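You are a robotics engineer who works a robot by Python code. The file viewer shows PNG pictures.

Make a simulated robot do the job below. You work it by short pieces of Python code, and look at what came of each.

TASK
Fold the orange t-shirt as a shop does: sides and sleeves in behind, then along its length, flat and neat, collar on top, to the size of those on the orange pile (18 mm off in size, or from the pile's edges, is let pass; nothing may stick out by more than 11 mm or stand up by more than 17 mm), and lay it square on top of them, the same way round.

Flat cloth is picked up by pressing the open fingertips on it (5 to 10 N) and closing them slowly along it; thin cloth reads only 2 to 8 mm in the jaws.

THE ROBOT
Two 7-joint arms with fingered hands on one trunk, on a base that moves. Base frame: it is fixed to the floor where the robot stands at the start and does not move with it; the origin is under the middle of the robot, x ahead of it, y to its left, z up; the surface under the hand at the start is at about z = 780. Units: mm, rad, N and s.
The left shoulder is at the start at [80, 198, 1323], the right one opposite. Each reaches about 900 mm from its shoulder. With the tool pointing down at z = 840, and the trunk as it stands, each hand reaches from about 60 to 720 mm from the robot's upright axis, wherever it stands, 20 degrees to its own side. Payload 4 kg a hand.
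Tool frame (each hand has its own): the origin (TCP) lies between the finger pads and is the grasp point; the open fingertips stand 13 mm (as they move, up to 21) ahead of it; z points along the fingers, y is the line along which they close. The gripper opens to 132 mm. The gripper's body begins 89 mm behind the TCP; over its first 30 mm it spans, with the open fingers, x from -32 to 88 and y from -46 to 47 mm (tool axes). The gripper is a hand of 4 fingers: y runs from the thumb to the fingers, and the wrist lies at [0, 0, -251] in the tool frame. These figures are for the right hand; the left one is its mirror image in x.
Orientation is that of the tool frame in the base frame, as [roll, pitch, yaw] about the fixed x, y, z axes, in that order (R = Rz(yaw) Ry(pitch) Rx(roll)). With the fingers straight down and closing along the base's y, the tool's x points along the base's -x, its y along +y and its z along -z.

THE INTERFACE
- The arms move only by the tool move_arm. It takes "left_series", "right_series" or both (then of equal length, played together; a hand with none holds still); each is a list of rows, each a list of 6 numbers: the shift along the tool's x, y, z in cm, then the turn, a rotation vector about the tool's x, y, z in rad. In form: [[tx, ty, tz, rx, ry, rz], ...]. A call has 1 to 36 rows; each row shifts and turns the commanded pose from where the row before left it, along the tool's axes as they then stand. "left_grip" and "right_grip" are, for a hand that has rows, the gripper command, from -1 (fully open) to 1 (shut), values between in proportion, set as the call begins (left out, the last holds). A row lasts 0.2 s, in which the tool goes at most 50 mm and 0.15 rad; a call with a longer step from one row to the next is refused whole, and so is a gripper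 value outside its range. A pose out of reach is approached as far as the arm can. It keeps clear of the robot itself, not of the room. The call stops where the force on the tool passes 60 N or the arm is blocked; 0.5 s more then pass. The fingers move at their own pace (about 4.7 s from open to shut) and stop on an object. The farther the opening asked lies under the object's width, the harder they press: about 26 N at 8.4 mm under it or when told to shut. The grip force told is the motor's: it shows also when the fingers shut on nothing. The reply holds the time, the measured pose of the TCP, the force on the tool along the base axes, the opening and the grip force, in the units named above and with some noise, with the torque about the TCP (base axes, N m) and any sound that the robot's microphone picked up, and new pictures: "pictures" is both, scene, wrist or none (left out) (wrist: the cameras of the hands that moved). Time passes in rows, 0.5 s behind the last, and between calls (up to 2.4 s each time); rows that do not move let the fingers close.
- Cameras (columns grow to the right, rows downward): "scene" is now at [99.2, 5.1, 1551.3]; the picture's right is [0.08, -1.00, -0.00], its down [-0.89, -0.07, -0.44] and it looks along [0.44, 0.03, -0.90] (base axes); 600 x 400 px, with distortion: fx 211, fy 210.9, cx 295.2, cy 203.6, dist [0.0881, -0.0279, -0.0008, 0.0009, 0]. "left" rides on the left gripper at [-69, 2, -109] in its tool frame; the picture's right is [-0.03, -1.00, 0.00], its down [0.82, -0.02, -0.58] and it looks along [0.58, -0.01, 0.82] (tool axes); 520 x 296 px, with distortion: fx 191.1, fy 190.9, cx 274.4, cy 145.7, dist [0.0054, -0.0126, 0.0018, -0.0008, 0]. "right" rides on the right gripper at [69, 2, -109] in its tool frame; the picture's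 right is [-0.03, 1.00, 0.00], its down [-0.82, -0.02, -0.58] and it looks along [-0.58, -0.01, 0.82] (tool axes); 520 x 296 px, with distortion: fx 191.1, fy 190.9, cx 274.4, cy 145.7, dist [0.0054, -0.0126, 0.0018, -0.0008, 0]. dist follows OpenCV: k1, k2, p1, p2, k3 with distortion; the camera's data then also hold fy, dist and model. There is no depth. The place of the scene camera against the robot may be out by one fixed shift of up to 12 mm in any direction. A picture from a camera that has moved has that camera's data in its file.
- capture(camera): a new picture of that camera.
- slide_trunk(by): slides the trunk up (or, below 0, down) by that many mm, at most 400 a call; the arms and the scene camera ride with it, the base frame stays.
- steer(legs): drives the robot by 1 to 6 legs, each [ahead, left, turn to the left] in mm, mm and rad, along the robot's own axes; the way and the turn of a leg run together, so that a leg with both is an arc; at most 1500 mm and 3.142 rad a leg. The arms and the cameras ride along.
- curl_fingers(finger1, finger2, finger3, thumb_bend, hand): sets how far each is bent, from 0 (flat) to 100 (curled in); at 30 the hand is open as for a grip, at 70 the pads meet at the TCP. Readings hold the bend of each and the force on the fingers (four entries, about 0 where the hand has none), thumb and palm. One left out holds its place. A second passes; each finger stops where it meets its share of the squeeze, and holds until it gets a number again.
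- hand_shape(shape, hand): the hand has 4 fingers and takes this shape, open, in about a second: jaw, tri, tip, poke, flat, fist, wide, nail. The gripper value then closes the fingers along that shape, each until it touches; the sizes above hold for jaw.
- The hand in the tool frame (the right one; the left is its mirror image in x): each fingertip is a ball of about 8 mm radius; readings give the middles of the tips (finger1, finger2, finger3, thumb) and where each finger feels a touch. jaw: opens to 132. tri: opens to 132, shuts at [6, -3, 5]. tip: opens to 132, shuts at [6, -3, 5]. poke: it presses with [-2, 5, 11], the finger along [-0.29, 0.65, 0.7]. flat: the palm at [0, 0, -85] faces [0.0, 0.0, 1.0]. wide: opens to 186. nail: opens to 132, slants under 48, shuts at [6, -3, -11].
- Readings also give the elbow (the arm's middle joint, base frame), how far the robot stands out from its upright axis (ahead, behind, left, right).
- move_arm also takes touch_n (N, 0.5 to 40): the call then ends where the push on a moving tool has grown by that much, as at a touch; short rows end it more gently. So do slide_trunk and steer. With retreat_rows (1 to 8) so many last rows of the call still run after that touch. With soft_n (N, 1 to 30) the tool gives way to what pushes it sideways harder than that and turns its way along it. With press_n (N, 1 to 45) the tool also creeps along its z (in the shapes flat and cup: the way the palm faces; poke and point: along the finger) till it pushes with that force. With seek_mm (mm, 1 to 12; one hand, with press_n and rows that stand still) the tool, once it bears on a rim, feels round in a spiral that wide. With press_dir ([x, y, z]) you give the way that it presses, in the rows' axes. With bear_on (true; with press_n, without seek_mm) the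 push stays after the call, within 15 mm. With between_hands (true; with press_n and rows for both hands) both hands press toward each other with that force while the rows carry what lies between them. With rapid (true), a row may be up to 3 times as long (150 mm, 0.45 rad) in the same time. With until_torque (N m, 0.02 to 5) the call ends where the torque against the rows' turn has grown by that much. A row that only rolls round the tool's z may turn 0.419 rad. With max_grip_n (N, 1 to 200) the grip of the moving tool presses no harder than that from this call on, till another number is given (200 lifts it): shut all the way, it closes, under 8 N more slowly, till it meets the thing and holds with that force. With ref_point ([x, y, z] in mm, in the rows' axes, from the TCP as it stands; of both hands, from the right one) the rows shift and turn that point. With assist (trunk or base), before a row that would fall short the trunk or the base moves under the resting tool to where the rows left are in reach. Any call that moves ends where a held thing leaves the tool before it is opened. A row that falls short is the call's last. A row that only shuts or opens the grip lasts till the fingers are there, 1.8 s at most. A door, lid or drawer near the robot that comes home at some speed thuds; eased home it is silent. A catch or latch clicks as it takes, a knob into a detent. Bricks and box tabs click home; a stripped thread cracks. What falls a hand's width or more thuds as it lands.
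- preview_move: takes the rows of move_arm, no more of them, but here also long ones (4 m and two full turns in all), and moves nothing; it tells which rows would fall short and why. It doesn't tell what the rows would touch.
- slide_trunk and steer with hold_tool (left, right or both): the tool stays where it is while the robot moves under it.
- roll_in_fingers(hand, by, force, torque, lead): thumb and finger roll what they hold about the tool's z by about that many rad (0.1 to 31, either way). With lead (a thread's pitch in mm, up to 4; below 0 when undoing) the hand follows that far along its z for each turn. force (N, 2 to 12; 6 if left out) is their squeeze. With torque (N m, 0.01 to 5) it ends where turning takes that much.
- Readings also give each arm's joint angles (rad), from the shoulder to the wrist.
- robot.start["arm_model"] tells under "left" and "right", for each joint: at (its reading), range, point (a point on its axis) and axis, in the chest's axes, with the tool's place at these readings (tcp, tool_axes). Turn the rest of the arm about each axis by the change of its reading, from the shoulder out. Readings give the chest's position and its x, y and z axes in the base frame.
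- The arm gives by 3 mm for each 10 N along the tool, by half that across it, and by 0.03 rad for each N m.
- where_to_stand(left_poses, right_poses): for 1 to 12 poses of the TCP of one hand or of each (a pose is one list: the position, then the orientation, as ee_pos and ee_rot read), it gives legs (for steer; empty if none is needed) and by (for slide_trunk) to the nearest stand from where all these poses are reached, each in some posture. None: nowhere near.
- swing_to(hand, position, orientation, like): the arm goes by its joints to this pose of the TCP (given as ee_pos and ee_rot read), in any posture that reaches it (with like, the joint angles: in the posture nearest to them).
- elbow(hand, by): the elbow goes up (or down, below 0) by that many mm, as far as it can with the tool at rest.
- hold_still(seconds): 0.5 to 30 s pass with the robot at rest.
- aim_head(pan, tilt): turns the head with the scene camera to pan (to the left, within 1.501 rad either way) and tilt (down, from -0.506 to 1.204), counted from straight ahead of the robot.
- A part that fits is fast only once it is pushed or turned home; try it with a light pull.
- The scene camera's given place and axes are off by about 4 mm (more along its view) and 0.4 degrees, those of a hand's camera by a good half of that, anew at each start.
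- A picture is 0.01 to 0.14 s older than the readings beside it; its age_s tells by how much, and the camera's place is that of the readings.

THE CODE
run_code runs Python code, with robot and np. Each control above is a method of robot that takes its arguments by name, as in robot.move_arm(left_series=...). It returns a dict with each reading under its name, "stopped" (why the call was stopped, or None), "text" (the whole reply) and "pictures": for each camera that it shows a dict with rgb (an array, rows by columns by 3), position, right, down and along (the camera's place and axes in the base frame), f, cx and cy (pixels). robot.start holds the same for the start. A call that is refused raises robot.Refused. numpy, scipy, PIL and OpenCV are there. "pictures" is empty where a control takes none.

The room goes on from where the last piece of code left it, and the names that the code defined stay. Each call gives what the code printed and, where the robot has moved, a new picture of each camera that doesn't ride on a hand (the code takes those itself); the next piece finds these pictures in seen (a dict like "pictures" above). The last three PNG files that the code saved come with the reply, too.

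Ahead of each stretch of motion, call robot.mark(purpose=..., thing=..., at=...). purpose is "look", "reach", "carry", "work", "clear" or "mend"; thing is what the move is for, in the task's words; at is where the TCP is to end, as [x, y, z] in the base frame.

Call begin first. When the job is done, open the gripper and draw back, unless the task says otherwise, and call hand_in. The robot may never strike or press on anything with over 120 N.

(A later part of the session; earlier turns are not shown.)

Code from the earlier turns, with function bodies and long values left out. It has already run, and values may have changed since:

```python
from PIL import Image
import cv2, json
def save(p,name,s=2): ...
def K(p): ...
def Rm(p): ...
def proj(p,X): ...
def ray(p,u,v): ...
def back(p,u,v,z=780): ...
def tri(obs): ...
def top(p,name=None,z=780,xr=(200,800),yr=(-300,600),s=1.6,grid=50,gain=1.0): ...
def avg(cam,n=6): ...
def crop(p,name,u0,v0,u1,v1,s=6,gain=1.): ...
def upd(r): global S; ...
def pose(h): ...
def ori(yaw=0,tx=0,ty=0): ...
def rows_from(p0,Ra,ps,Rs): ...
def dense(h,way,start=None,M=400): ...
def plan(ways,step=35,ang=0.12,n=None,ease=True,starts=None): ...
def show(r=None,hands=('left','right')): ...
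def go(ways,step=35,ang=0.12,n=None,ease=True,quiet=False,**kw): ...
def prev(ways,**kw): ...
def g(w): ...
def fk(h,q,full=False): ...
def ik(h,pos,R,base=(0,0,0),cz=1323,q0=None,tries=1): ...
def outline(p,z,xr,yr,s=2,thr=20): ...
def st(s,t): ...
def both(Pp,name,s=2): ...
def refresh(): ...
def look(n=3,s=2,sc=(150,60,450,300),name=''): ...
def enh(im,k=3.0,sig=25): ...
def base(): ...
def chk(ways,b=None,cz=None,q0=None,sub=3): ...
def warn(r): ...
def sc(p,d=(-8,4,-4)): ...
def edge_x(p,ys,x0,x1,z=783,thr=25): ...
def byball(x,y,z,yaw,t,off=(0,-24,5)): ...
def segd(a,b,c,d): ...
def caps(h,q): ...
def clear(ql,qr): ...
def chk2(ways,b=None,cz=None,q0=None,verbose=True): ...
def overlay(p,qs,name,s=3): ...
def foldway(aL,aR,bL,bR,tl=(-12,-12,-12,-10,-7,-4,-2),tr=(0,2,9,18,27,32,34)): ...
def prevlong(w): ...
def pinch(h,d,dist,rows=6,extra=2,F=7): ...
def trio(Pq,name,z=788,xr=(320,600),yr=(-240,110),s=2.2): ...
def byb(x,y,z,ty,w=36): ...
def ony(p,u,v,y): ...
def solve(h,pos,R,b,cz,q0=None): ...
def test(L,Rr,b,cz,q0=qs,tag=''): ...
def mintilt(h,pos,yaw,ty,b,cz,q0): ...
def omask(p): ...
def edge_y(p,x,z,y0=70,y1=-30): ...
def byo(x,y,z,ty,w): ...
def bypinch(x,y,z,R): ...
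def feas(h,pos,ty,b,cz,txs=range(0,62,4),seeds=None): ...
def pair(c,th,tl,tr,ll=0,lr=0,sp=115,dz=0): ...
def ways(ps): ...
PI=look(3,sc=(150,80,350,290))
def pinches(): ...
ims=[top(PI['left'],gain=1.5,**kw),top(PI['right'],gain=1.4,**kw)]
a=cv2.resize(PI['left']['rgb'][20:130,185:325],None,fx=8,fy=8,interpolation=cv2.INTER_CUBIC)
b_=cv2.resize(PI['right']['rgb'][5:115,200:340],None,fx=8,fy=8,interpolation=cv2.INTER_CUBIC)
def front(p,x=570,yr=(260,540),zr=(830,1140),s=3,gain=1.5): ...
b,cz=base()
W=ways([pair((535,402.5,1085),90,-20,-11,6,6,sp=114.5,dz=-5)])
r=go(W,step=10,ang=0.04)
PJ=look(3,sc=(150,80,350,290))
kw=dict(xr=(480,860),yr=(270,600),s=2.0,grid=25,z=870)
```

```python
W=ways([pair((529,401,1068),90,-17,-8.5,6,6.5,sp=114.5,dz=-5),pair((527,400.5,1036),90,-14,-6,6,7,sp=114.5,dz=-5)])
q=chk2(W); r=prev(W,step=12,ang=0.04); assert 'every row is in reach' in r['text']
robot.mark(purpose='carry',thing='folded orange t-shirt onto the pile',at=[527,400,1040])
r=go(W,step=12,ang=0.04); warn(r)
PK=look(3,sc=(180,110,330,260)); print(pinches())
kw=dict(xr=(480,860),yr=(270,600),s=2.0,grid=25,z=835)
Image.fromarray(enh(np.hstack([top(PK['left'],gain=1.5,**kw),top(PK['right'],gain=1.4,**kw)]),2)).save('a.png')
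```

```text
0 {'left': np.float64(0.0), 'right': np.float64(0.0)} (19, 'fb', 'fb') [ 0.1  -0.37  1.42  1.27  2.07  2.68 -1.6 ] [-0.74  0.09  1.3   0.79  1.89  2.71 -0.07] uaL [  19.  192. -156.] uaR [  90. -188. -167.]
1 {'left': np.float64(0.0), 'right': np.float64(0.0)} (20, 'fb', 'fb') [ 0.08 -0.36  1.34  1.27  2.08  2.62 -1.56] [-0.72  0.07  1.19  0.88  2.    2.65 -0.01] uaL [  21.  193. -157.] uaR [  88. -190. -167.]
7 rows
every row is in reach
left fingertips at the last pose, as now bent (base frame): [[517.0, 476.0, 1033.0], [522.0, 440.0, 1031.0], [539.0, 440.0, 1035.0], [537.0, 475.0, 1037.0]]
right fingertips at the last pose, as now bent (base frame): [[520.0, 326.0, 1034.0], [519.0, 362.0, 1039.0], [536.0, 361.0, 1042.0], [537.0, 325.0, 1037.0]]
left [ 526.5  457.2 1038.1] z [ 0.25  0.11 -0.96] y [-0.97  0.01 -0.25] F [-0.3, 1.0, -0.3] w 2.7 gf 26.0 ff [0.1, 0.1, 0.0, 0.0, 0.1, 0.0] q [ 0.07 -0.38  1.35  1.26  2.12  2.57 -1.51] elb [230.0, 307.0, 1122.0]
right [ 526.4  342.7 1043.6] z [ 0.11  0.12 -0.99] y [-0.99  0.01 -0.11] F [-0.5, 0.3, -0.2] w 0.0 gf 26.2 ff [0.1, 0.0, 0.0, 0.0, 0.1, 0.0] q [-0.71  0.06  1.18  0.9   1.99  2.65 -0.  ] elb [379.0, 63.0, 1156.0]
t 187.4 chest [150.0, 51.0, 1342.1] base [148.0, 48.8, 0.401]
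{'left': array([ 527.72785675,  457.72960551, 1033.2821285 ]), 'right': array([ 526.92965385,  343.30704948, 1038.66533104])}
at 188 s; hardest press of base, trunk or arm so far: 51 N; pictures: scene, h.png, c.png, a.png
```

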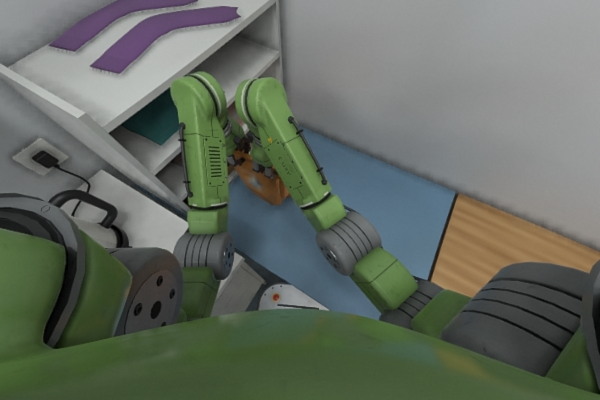

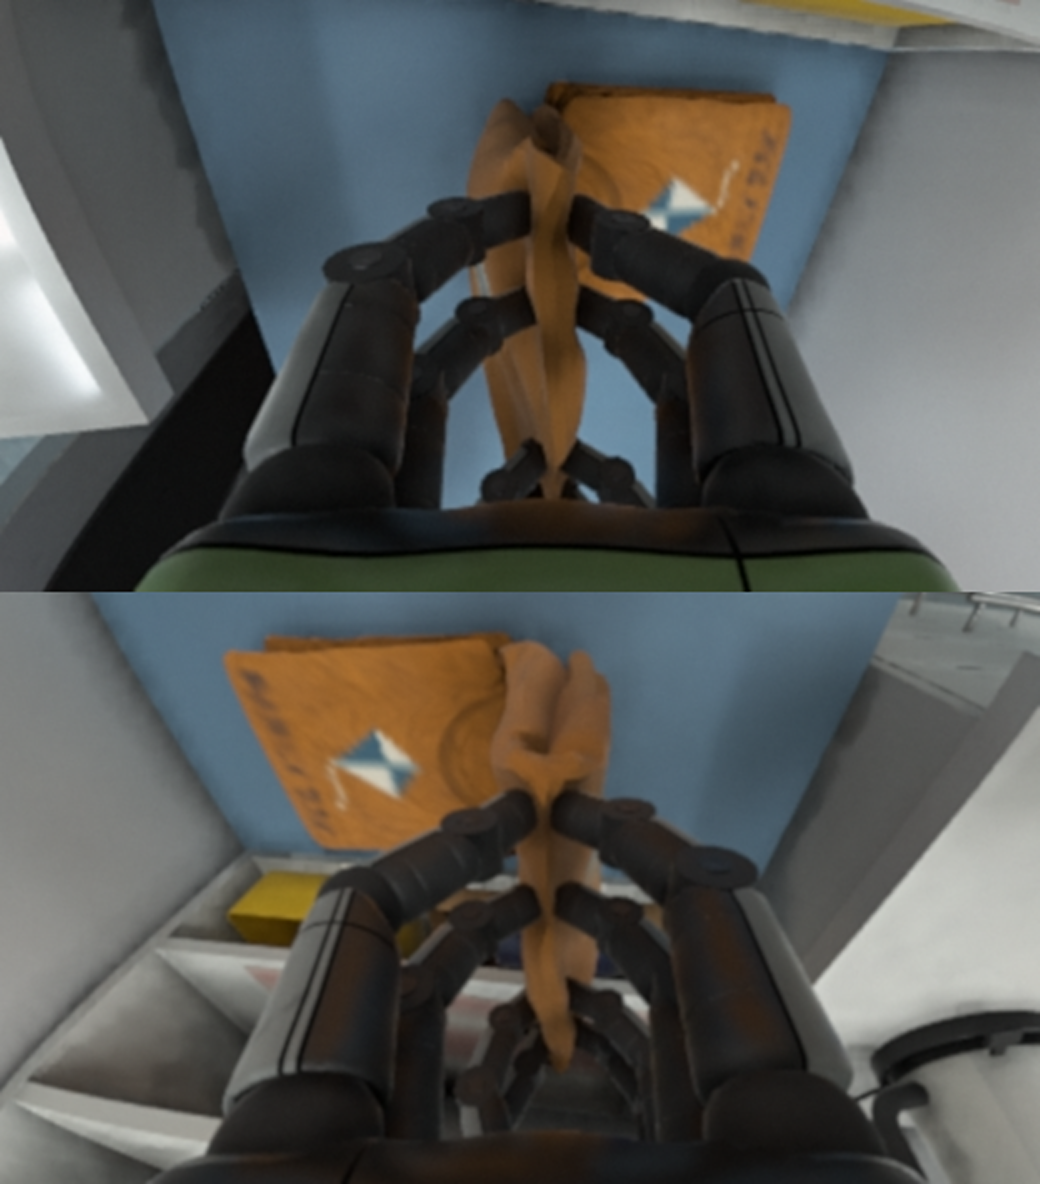

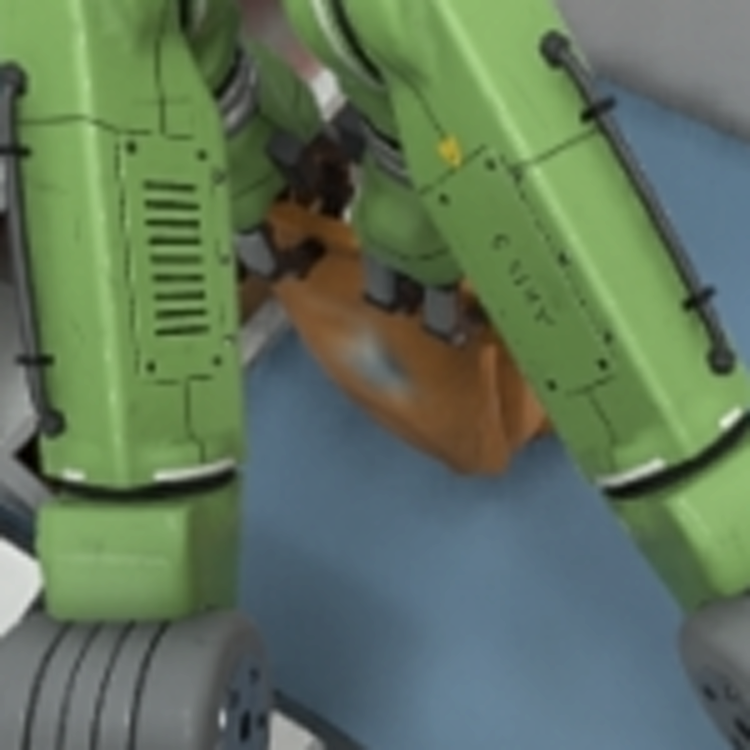

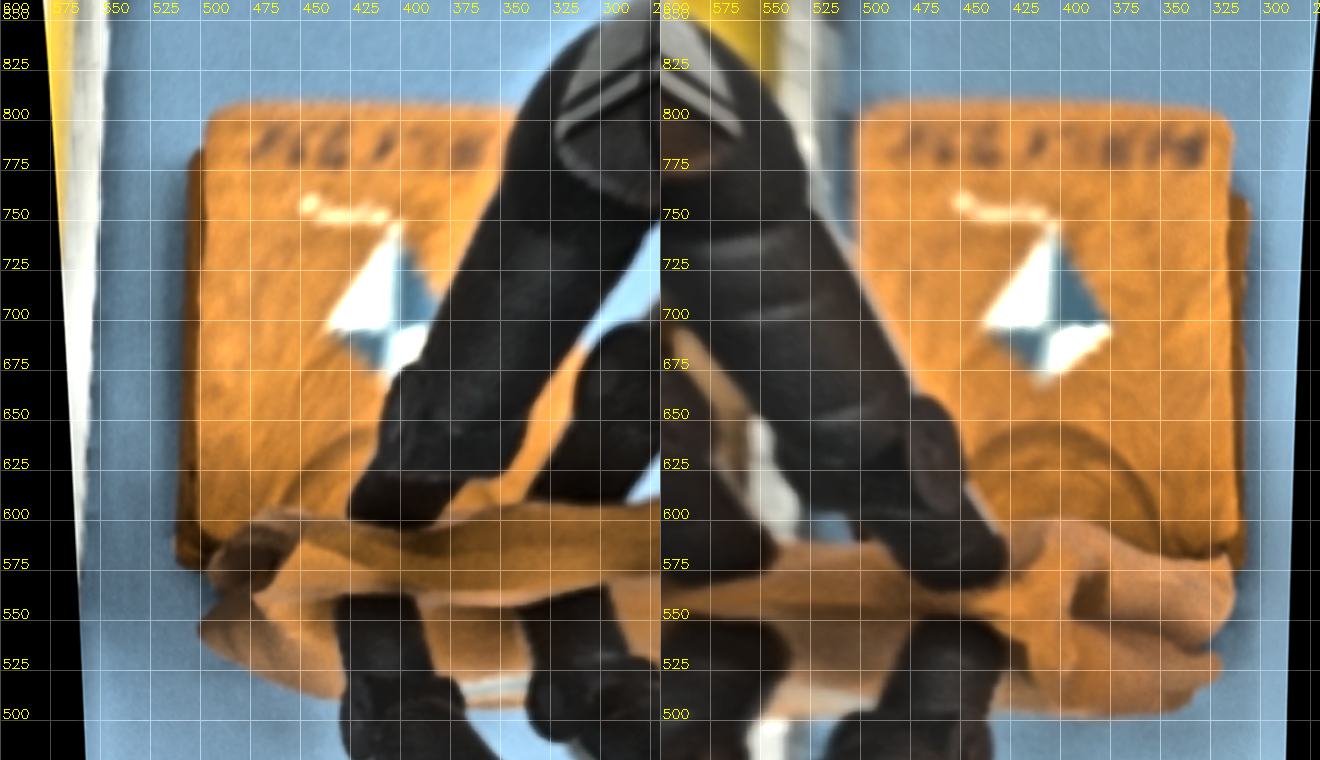

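```python
def pr2(c,tl,tr,ll=6,lr=7,dz=0,dx=0,sp=114.5):
    L,Rr=pair(c,90,tl,tr,ll,lr,sp=sp,dz=dz)
    return (L[0]+[dx/2,0,0],L[1]),(Rr[0]-[dx/2,0,0],Rr[1])
W=ways([pr2((590,400.5,1022),-15,-7,dz=-5),pr2((650,400.5,975),-16,-9,dz=-4,dx=-1),pr2((690,400.5,941),-17,-11,dz=-3,dx=-2)])
q=chk2(W); r=prev(W,step=12,ang=0.04); assert 'every row is in reach' in r['text']
robot.mark(purpose='carry',thing='folded orange t-shirt onto the pile',at=[690,400,945])
r=go(W,step=12,ang=0.04); warn(r)
PL=look(3,sc=(200,100,350,250)); print(pinches())
kw=dict(xr=(500,860),yr=(270,560),s=2.2,grid=25,z=848)
Image.fromarray(enh(np.hstack([top(PL['left'],gain=1.5,**kw),top(PL['right'],gain=1.4,**kw)]),2)).save('a.png')
```

```text
0 {'left': np.float64(0.0), 'right': np.float64(0.0)} (21, 'fb', 'fb') [ 0.02 -0.12  1.15  1.15  2.21  2.44 -1.35] [-0.61  0.21  1.02  0.87  2.12  2.5   0.01] uaL [  59.  197. -167.] uaR [ 107. -178. -164.]
1 {'left': np.float64(0.0), 'right': np.float64(0.0)} (19, 'fb', 'fb') [-0.03  0.09  0.9   1.04  2.39  2.16 -1.12] [-0.52  0.33  0.79  0.85  2.3   2.22  0.12] uaL [  95.  197. -167.] uaR [ 126. -171. -159.]
2 {'left': np.float64(0.0), 'right': np.float64(0.0)} (18, 'fb', 'fb') [-0.06  0.24  0.73  0.95  2.5   1.96 -0.98] [-0.48  0.42  0.64  0.8   2.4   2.02  0.19] uaL [ 119.  195. -163.] uaR [ 140. -166. -153.]
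22 rows
every row is in reach
left fingertips at the last pose, as now bent (base frame): [[679.0, 476.0, 938.0], [683.0, 440.0, 937.0], [700.0, 440.0, 941.0], [697.0, 475.0, 943.0]]
right fingertips at the last pose, as now bent (base frame): [[684.0, 327.0, 937.0], [682.0, 362.0, 942.0], [700.0, 362.0, 946.0], [700.0, 325.0, 942.0]]
left [687.6 456.8 944.2] z [ 0.29  0.1  -0.95] y [-0.96  0.01 -0.29] F [-0.9, 1.8, 0.3] w 2.7 gf 26.0 ff [0.0, 0.0, 0.0, 0.1, 0.1, 0.0] q [-0.06  0.25  0.69  0.99  2.5   1.98 -0.99] elb [330.0, 329.0, 1111.0]
right [689.4 343.3 946.7] z [ 0.18  0.12 -0.98] y [-0.98  0.01 -0.18] F [-0.6, 1.9, -0.1] w 0.0 gf 26.2 ff [0.0, 0.0, 0.0, 0.1, 0.0, 0.0] q [-0.47  0.42  0.65  0.8   2.4   2.03  0.19] elb [448.0, 78.0, 1140.0]
t 193.2 chest [151.3, 51.2, 1343.0] base [148.0, 48.8, 0.401]
{'left': array([689.06206978, 457.30793283, 939.44559613]), 'right': array([690.30447468, 343.91079793, 941.82056853])}
at 198 s; hardest press of base, trunk or arm so far: 51 N; pictures: scene, h.png, c.png, a.png
```

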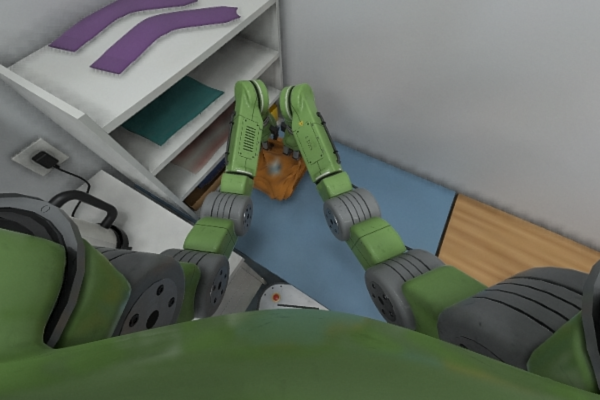

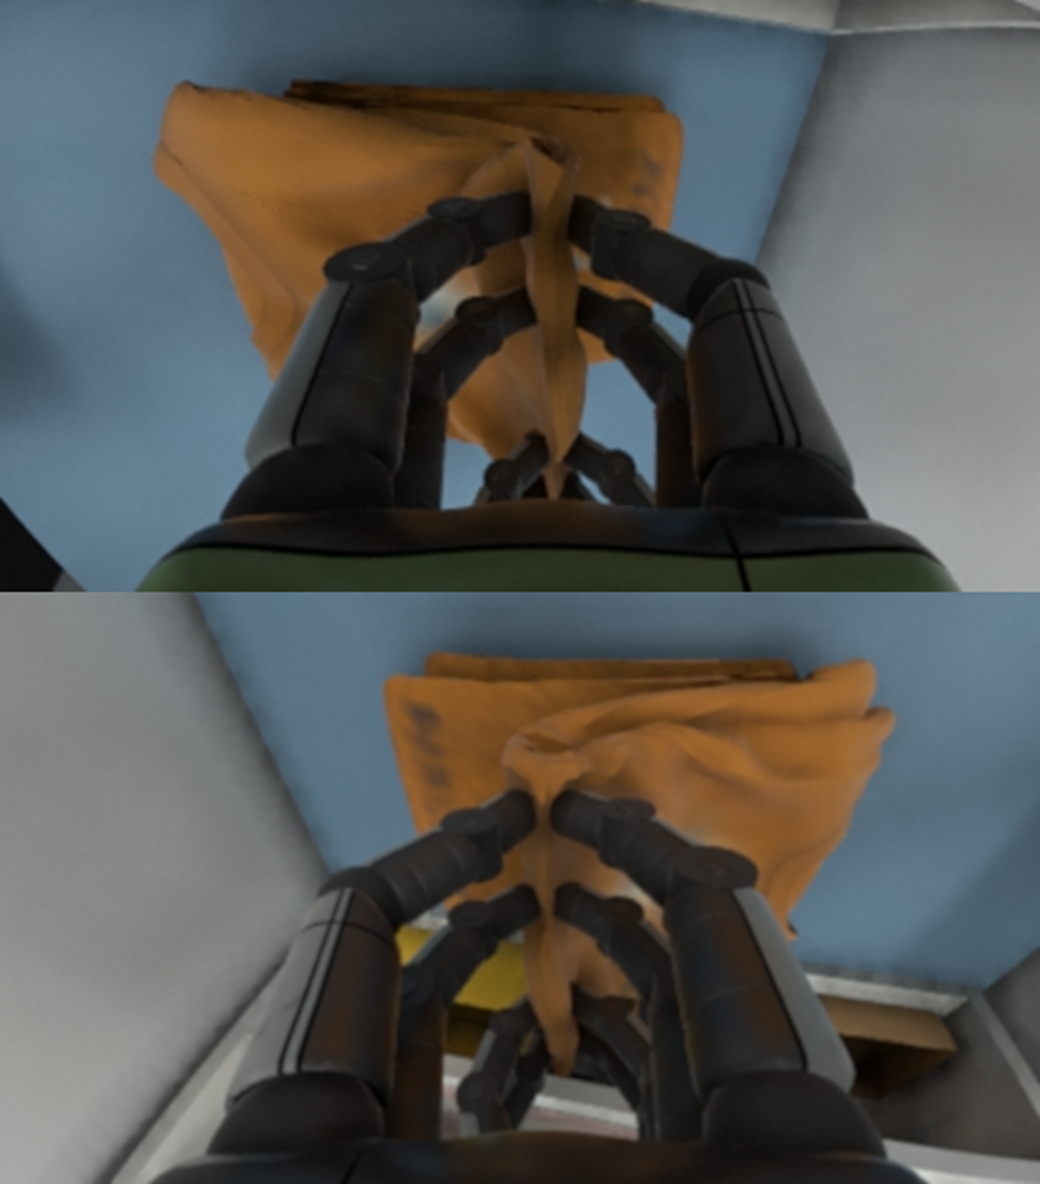

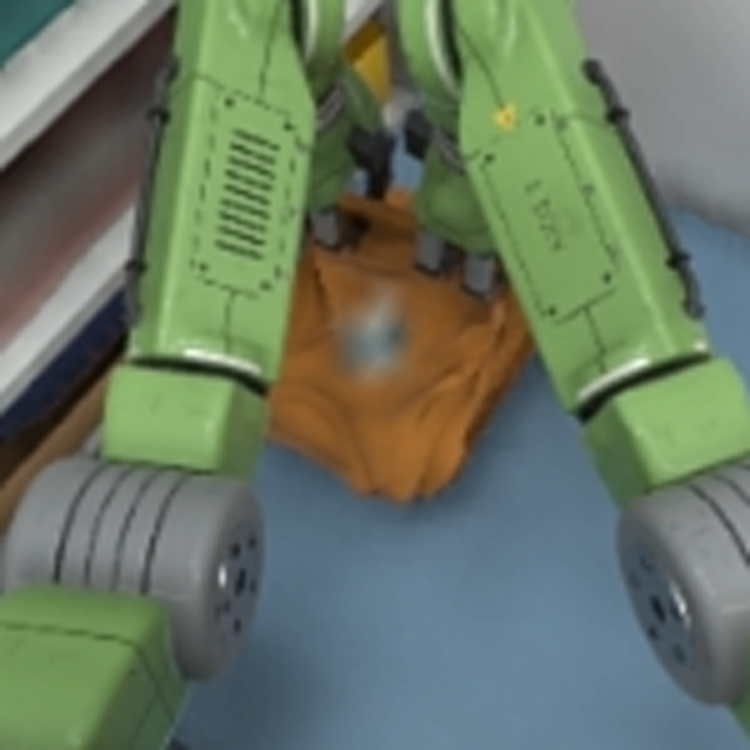

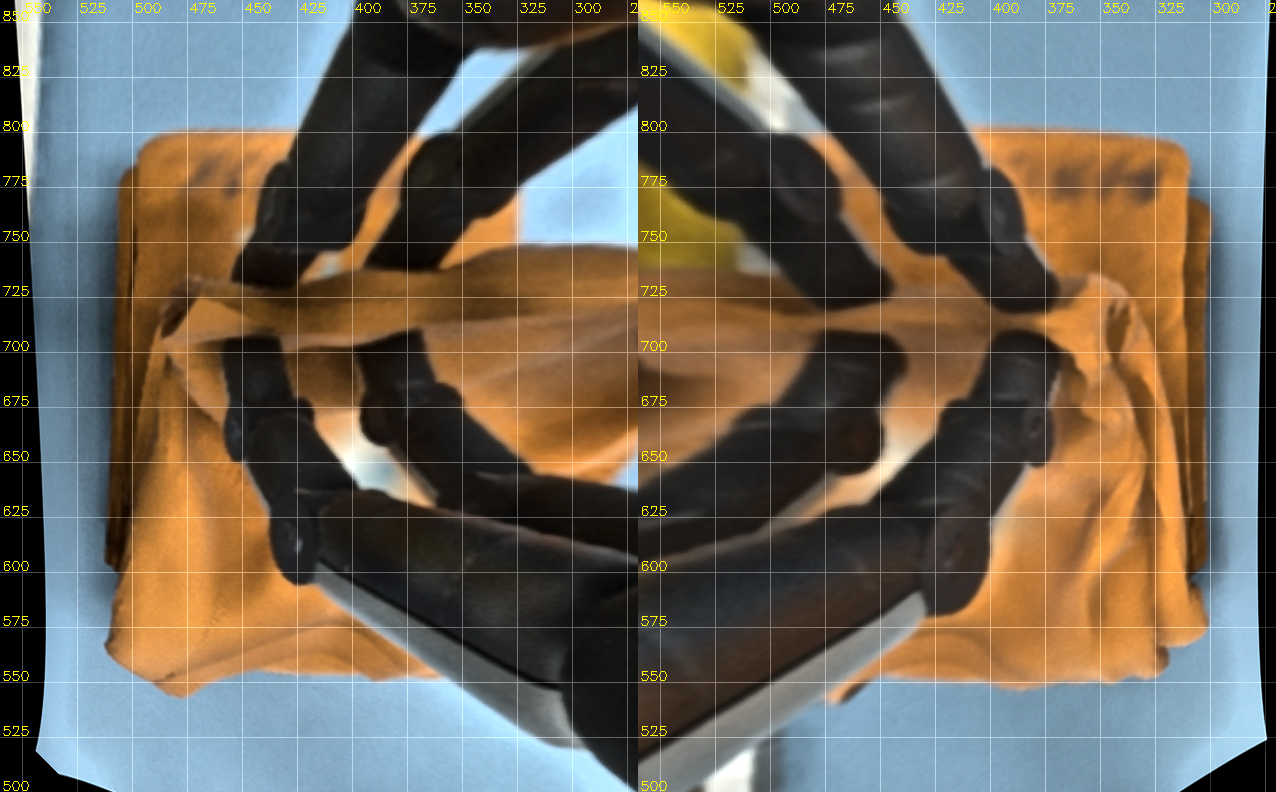

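```python
crop(PL['right'],'a.png',240,20,460,185,6,1.5)
crop(PL['left'],'b.png',65,30,300,200,6,1.5)
PL['scene']=avg('scene',8)
im=top(sc(PL['scene']),z=850,xr=(500,800),yr=(270,560),s=3,grid=25,gain=1.5); Image.fromarray(enh(im,2)).save('c.png')
```

```text
at 198 s; hardest press of base, trunk or arm so far: 51 N; pictures: a.png, b.png, c.png
```

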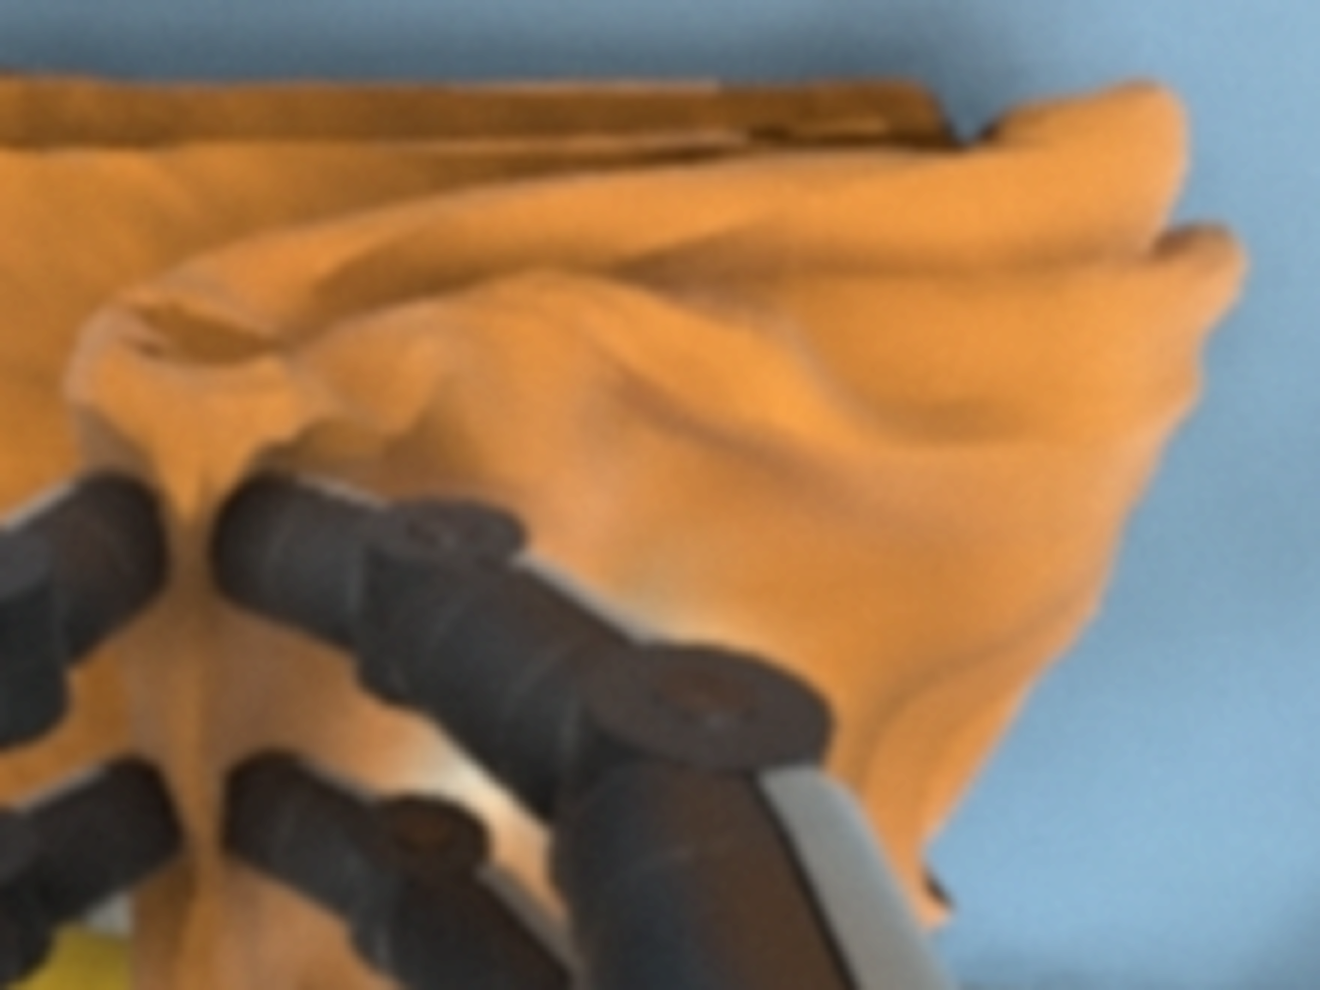

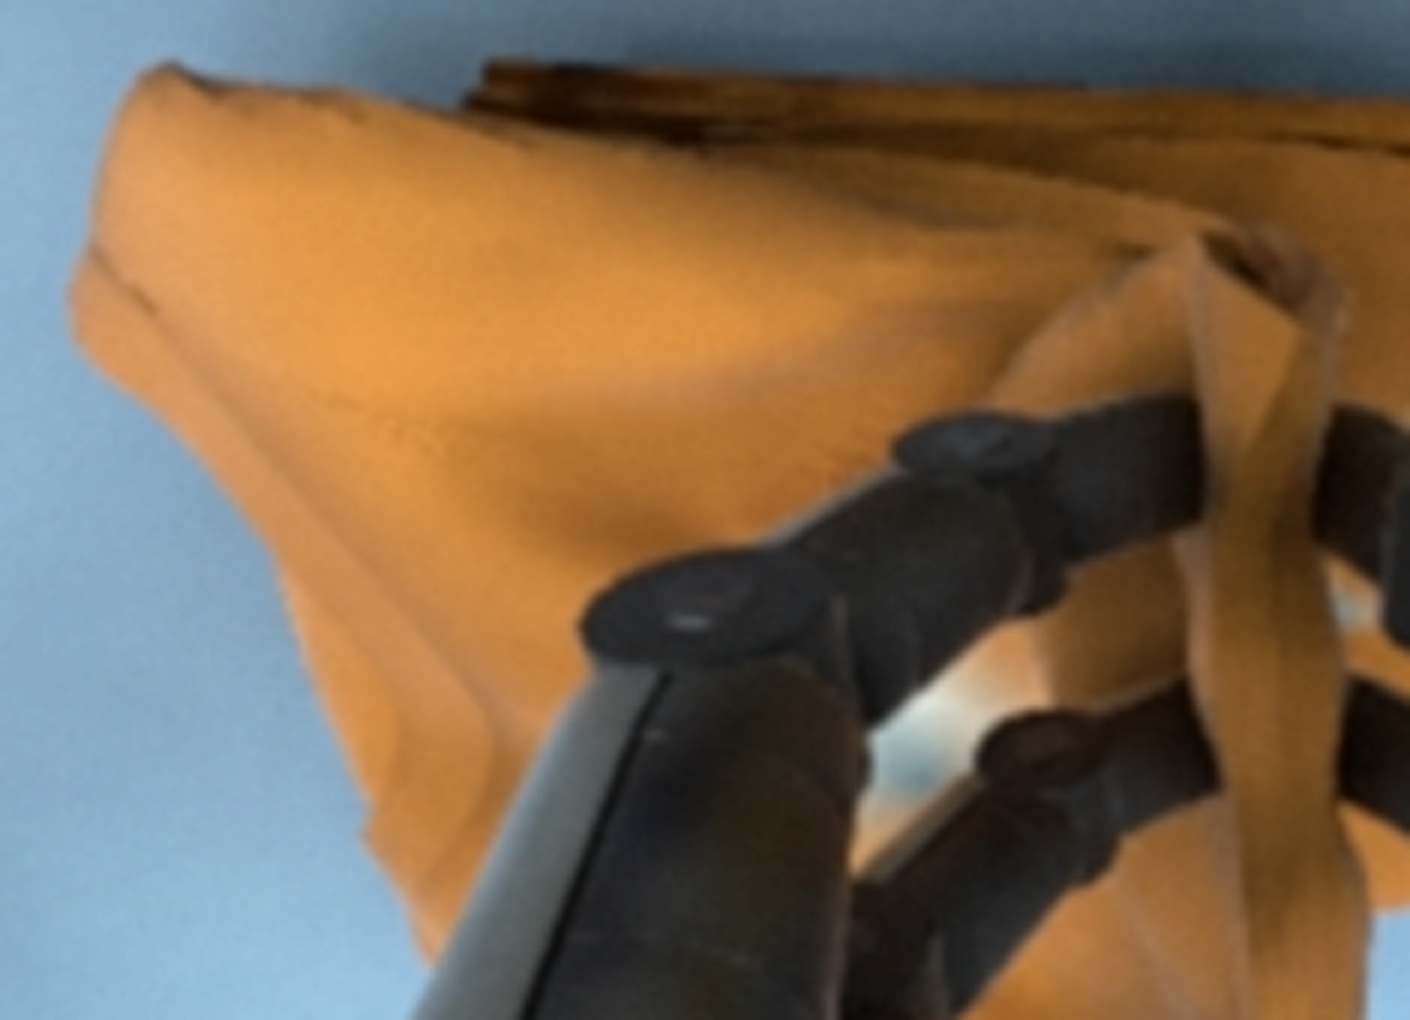

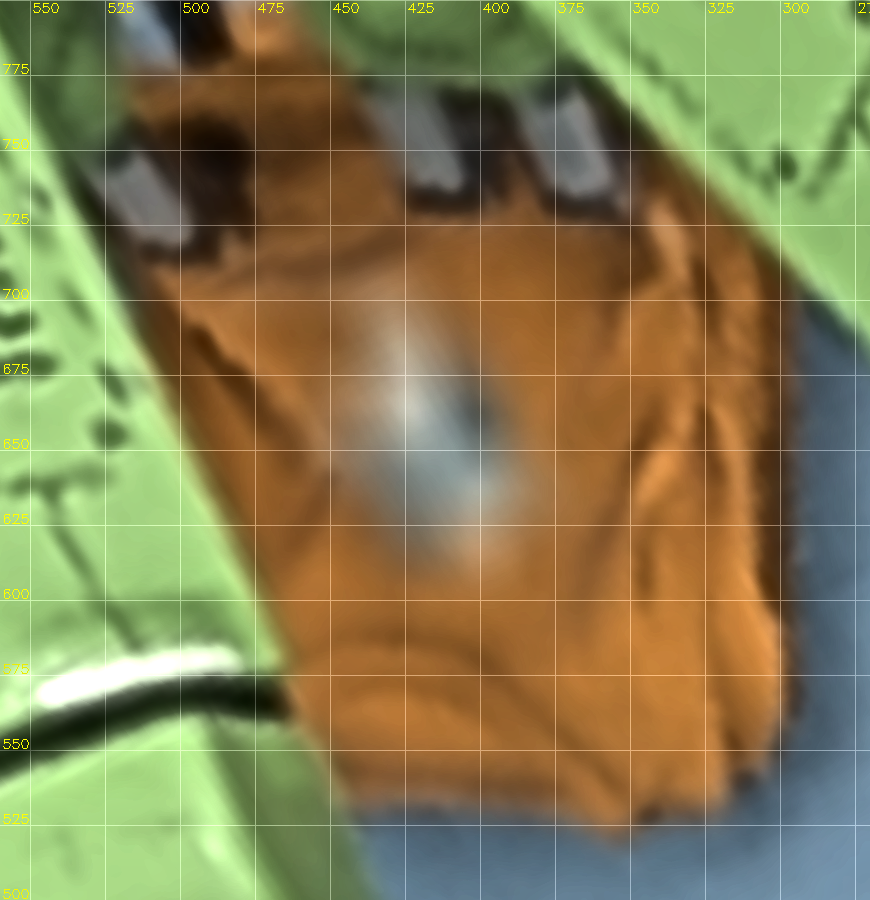

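```python
robot.mark(purpose='carry',thing='folded orange t-shirt onto the pile',at=[690,400,945])
r=upd(robot.slide_trunk(by=-75,hold_tool='both')); show(r); warn(r); print(pinches())
W=ways([pr2((735,400.5,905),-17,-11,dz=-2,dx=-3),pr2((772,400.5,876),-17,-11,dz=0,dx=-4)])
q=chk2(W); r=prev(W,step=10,ang=0.04)
```

```text
left [687.2 456.6 944.7] z [ 0.29  0.1  -0.95] y [-0.96  0.01 -0.29] F [0.6, 0.5, -0.7] w 2.7 gf 25.9 ff [0.0, 0.0, 0.0, 0.1, 0.1, 0.0] q [-0.06  0.29  0.74  1.03  2.38  2.18 -1.1 ] elb [342.0, 333.0, 1072.0]
right [689.6 343.7 947.1] z [ 0.18  0.12 -0.98] y [-0.98  0.01 -0.18] F [0.6, 1.9, -1.0] w 0.0 gf 26.3 ff [0.0, 0.1, 0.0, 0.0, 0.0, 0.0] q [-0.47  0.46  0.68  0.86  2.28  2.23  0.06] elb [454.0, 86.0, 1101.0]
t 200.9 chest [151.2, 51.1, 1288.0] base [148.0, 48.8, 0.401]
{'left': array([688.66206978, 457.10793283, 939.94559613]), 'right': array([690.50939126, 344.31075436, 942.221477  ])}
0 {'left': np.float64(0.0), 'right': np.float64(0.0)} (19, 'fb', 'fb') [-0.08  0.47  0.54  0.89  2.5   1.94 -0.95] [-0.42  0.61  0.49  0.75  2.43  2.    0.15] uaL [ 156.  191. -149.] uaR [ 167. -159. -138.]
1 {'left': np.float64(0.0), 'right': np.float64(0.0)} (19, 'fb', 'fb') [-0.1   0.67  0.35  0.73  2.6   1.73 -0.83] [-0.37  0.79  0.29  0.62  2.54  1.78  0.22] uaL [ 183.  187. -131.] uaR [ 190. -155. -118.]
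15 rows
every row is in reach
left fingertips at the last pose, as now bent (base frame): [[760.0, 477.0, 875.0], [764.0, 441.0, 873.0], [782.0, 441.0, 878.0], [779.0, 476.0, 880.0]]
right fingertips at the last pose, as now bent (base frame): [[768.0, 326.0, 871.0], [766.0, 362.0, 876.0], [784.0, 361.0, 880.0], [784.0, 325.0, 876.0]]
at 201 s; hardest press of base, trunk or arm so far: 51 N; pictures: scene
```

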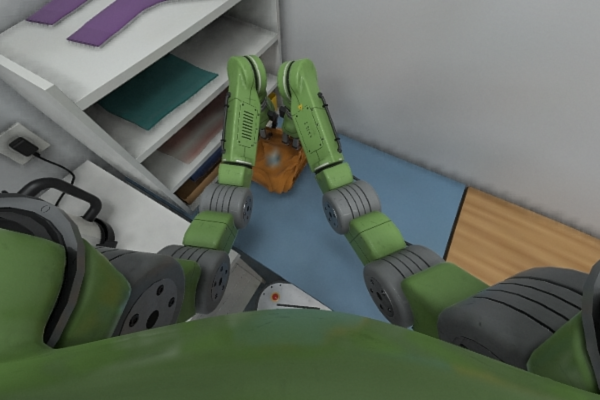

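```python
assert 'every row is in reach' in r['text']
robot.mark(purpose='carry',thing='folded orange t-shirt onto the pile',at=[772,400,880])
r=go(W,step=10,ang=0.04); warn(r)
PM=look(3,sc=(200,100,350,250)); print(pinches())
kw=dict(xr=(500,860),yr=(270,560),s=2.2,grid=25,z=852)
Image.fromarray(enh(np.hstack([top(PM['left'],gain=1.5,**kw),top(PM['right'],gain=1.4,**kw)]),2)).save('a.png')
PM['scene']=avg('scene',8)
im=top(sc(PM['scene']),z=852,xr=(500,830),yr=(270,560),s=3,grid=25,gain=1.5); Image.fromarray(enh(im,2)).save('c.png')
```

```text
left [768.3 457.4 881. ] z [ 0.29  0.1  -0.95] y [-0.96  0.01 -0.29] F [-1.2, 1.7, 1.6] w 2.7 gf 25.8 ff [0.0, 0.1, 0.0, 0.0, 0.0, 0.0] q [-0.11  0.68  0.35  0.73  2.6   1.73 -0.83] elb [399.0, 340.0, 1101.0]
right [773.1 342.7 881. ] z [ 0.19  0.12 -0.97] y [-0.98  0.01 -0.19] F [-2.0, 2.0, 0.9] w 0.0 gf 26.3 ff [0.0, 0.0, 0.1, 0.1, 0.0, 0.0] q [-0.36  0.78  0.3   0.64  2.54  1.8   0.21] elb [502.0, 96.0, 1120.0]
t 204.8 chest [151.7, 51.1, 1288.0] base [148.0, 48.8, 0.401]
{'left': array([769.76206978, 457.90793283, 876.24559613]), 'right': array([774.03015274, 343.31846249, 876.1263648 ])}
at 207 s; hardest press of base, trunk or arm so far: 51 N; pictures: scene, h.png, a.png, c.png
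```

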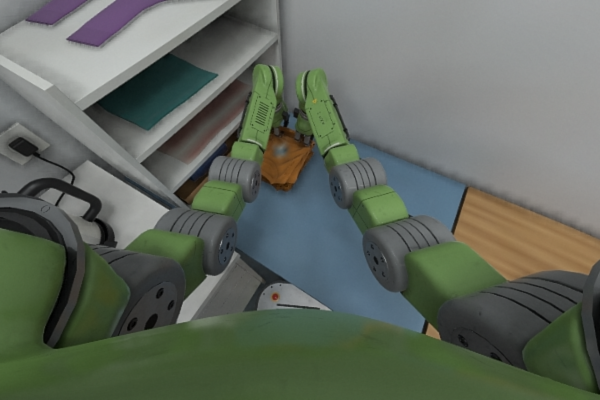

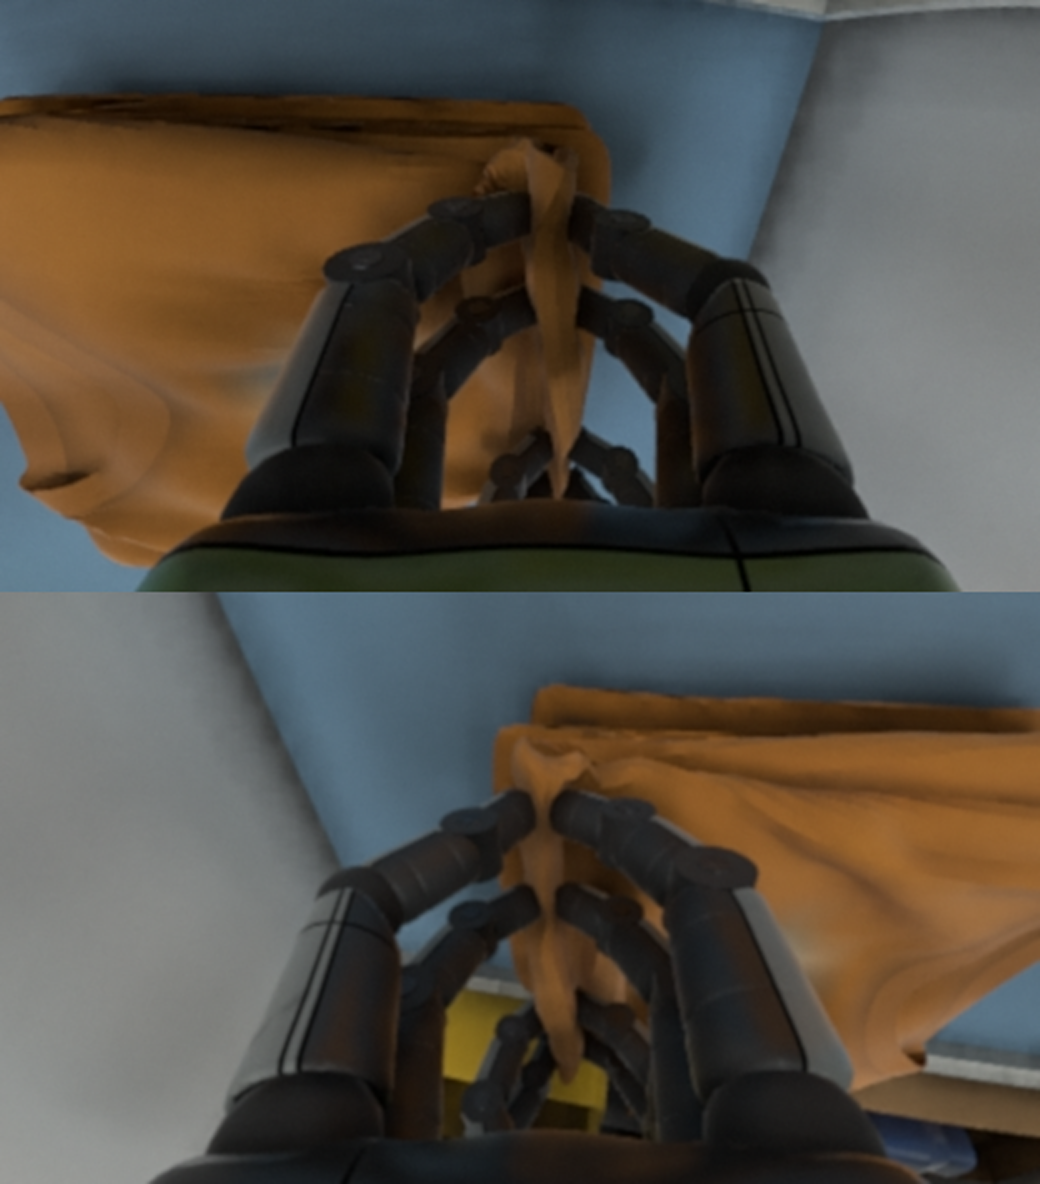

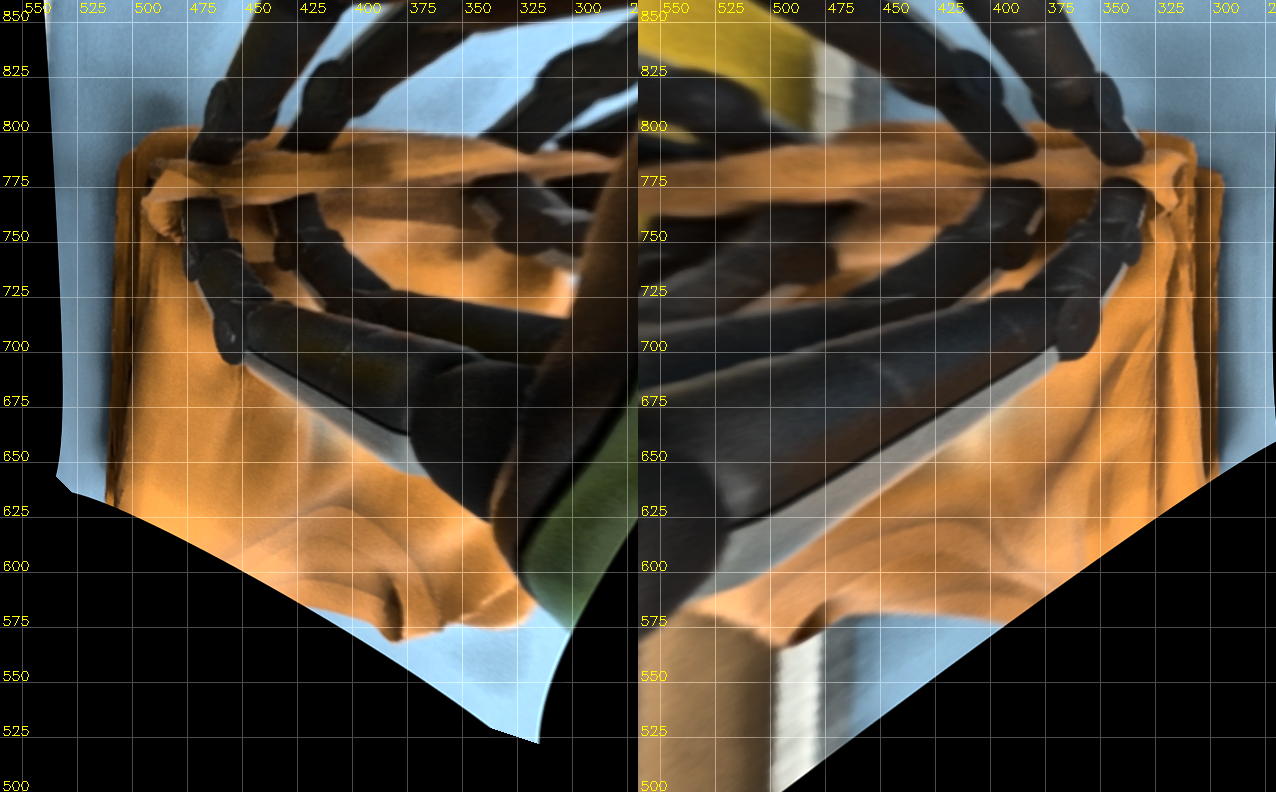

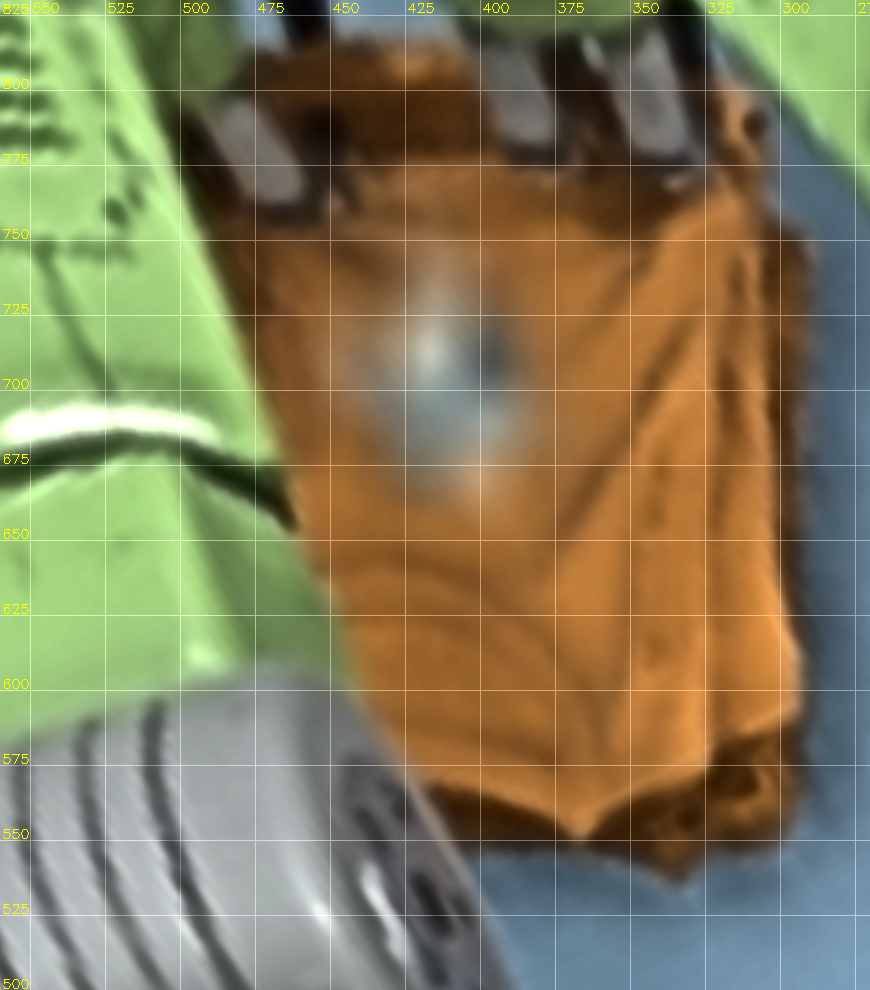

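```python
W=ways([pr2((789,401.5,861),-17,-11,dz=0,dx=-4)])
q=chk2(W); r=prev(W,step=6,ang=0.04); assert 'every row is in reach' in r['text']
robot.mark(purpose='carry',thing='folded orange t-shirt onto the pile',at=[789,401,865])
r=go(W,step=6,ang=0.04); warn(r)
PN=look(3,sc=(200,100,350,250)); print(pinches())
kw=dict(xr=(500,860),yr=(270,560),s=2.2,grid=25,z=852)
Image.fromarray(enh(np.hstack([top(PN['left'],gain=1.5,**kw),top(PN['right'],gain=1.4,**kw)]),2)).save('a.png')
PN['scene']=avg('scene',8)
im=top(sc(PN['scene']),z=846,xr=(500,830),yr=(270,560),s=3,grid=25,gain=1.5); Image.fromarray(enh(im,2)).save('c.png')
```

```text
0 {'left': np.float64(0.0), 'right': np.float64(0.0)} (19, 'fb', 'fb') [-0.11  0.79  0.23  0.63  2.65  1.6  -0.76] [-0.35  0.92  0.16  0.53  2.6   1.65  0.26] uaL [ 198.  184. -117.] uaR [ 204. -152. -102.]
6 rows
every row is in reach
left fingertips at the last pose, as now bent (base frame): [[777.0, 478.0, 860.0], [781.0, 442.0, 858.0], [799.0, 441.0, 863.0], [796.0, 476.0, 864.0]]
right fingertips at the last pose, as now bent (base frame): [[785.0, 327.0, 856.0], [784.0, 363.0, 861.0], [801.0, 362.0, 865.0], [801.0, 326.0, 861.0]]
left [785.3 458.6 868.5] z [ 0.29  0.1  -0.95] y [-0.96  0.01 -0.29] F [-2.0, 0.9, 5.6] w 2.7 gf 26.3 ff [0.0, 0.1, 0.0, 0.0, 0.0, 0.0] q [-0.12  0.81  0.22  0.62  2.65  1.6  -0.76] elb [416.0, 343.0, 1119.0]
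right [789.2 343.7 868.8] z [ 0.2   0.12 -0.97] y [-0.98  0.02 -0.2 ] F [-2.7, 1.4, 5.6] w 0.0 gf 26.1 ff [0.1, 0.0, 0.1, 0.0, 0.1, 0.0] q [-0.35  0.9   0.18  0.54  2.59  1.67  0.26] elb [515.0, 102.0, 1136.0]
t 208.7 chest [149.4, 50.4, 1288.1] base [147.9, 48.8, 0.403]
{'left': array([786.77145904, 459.11730579, 863.74950497]), 'right': array([790.18120665, 344.30031675, 863.93411331])}
at 212 s; hardest press of base, trunk or arm so far: 51 N; pictures: scene, h.png, a.png, c.png
```

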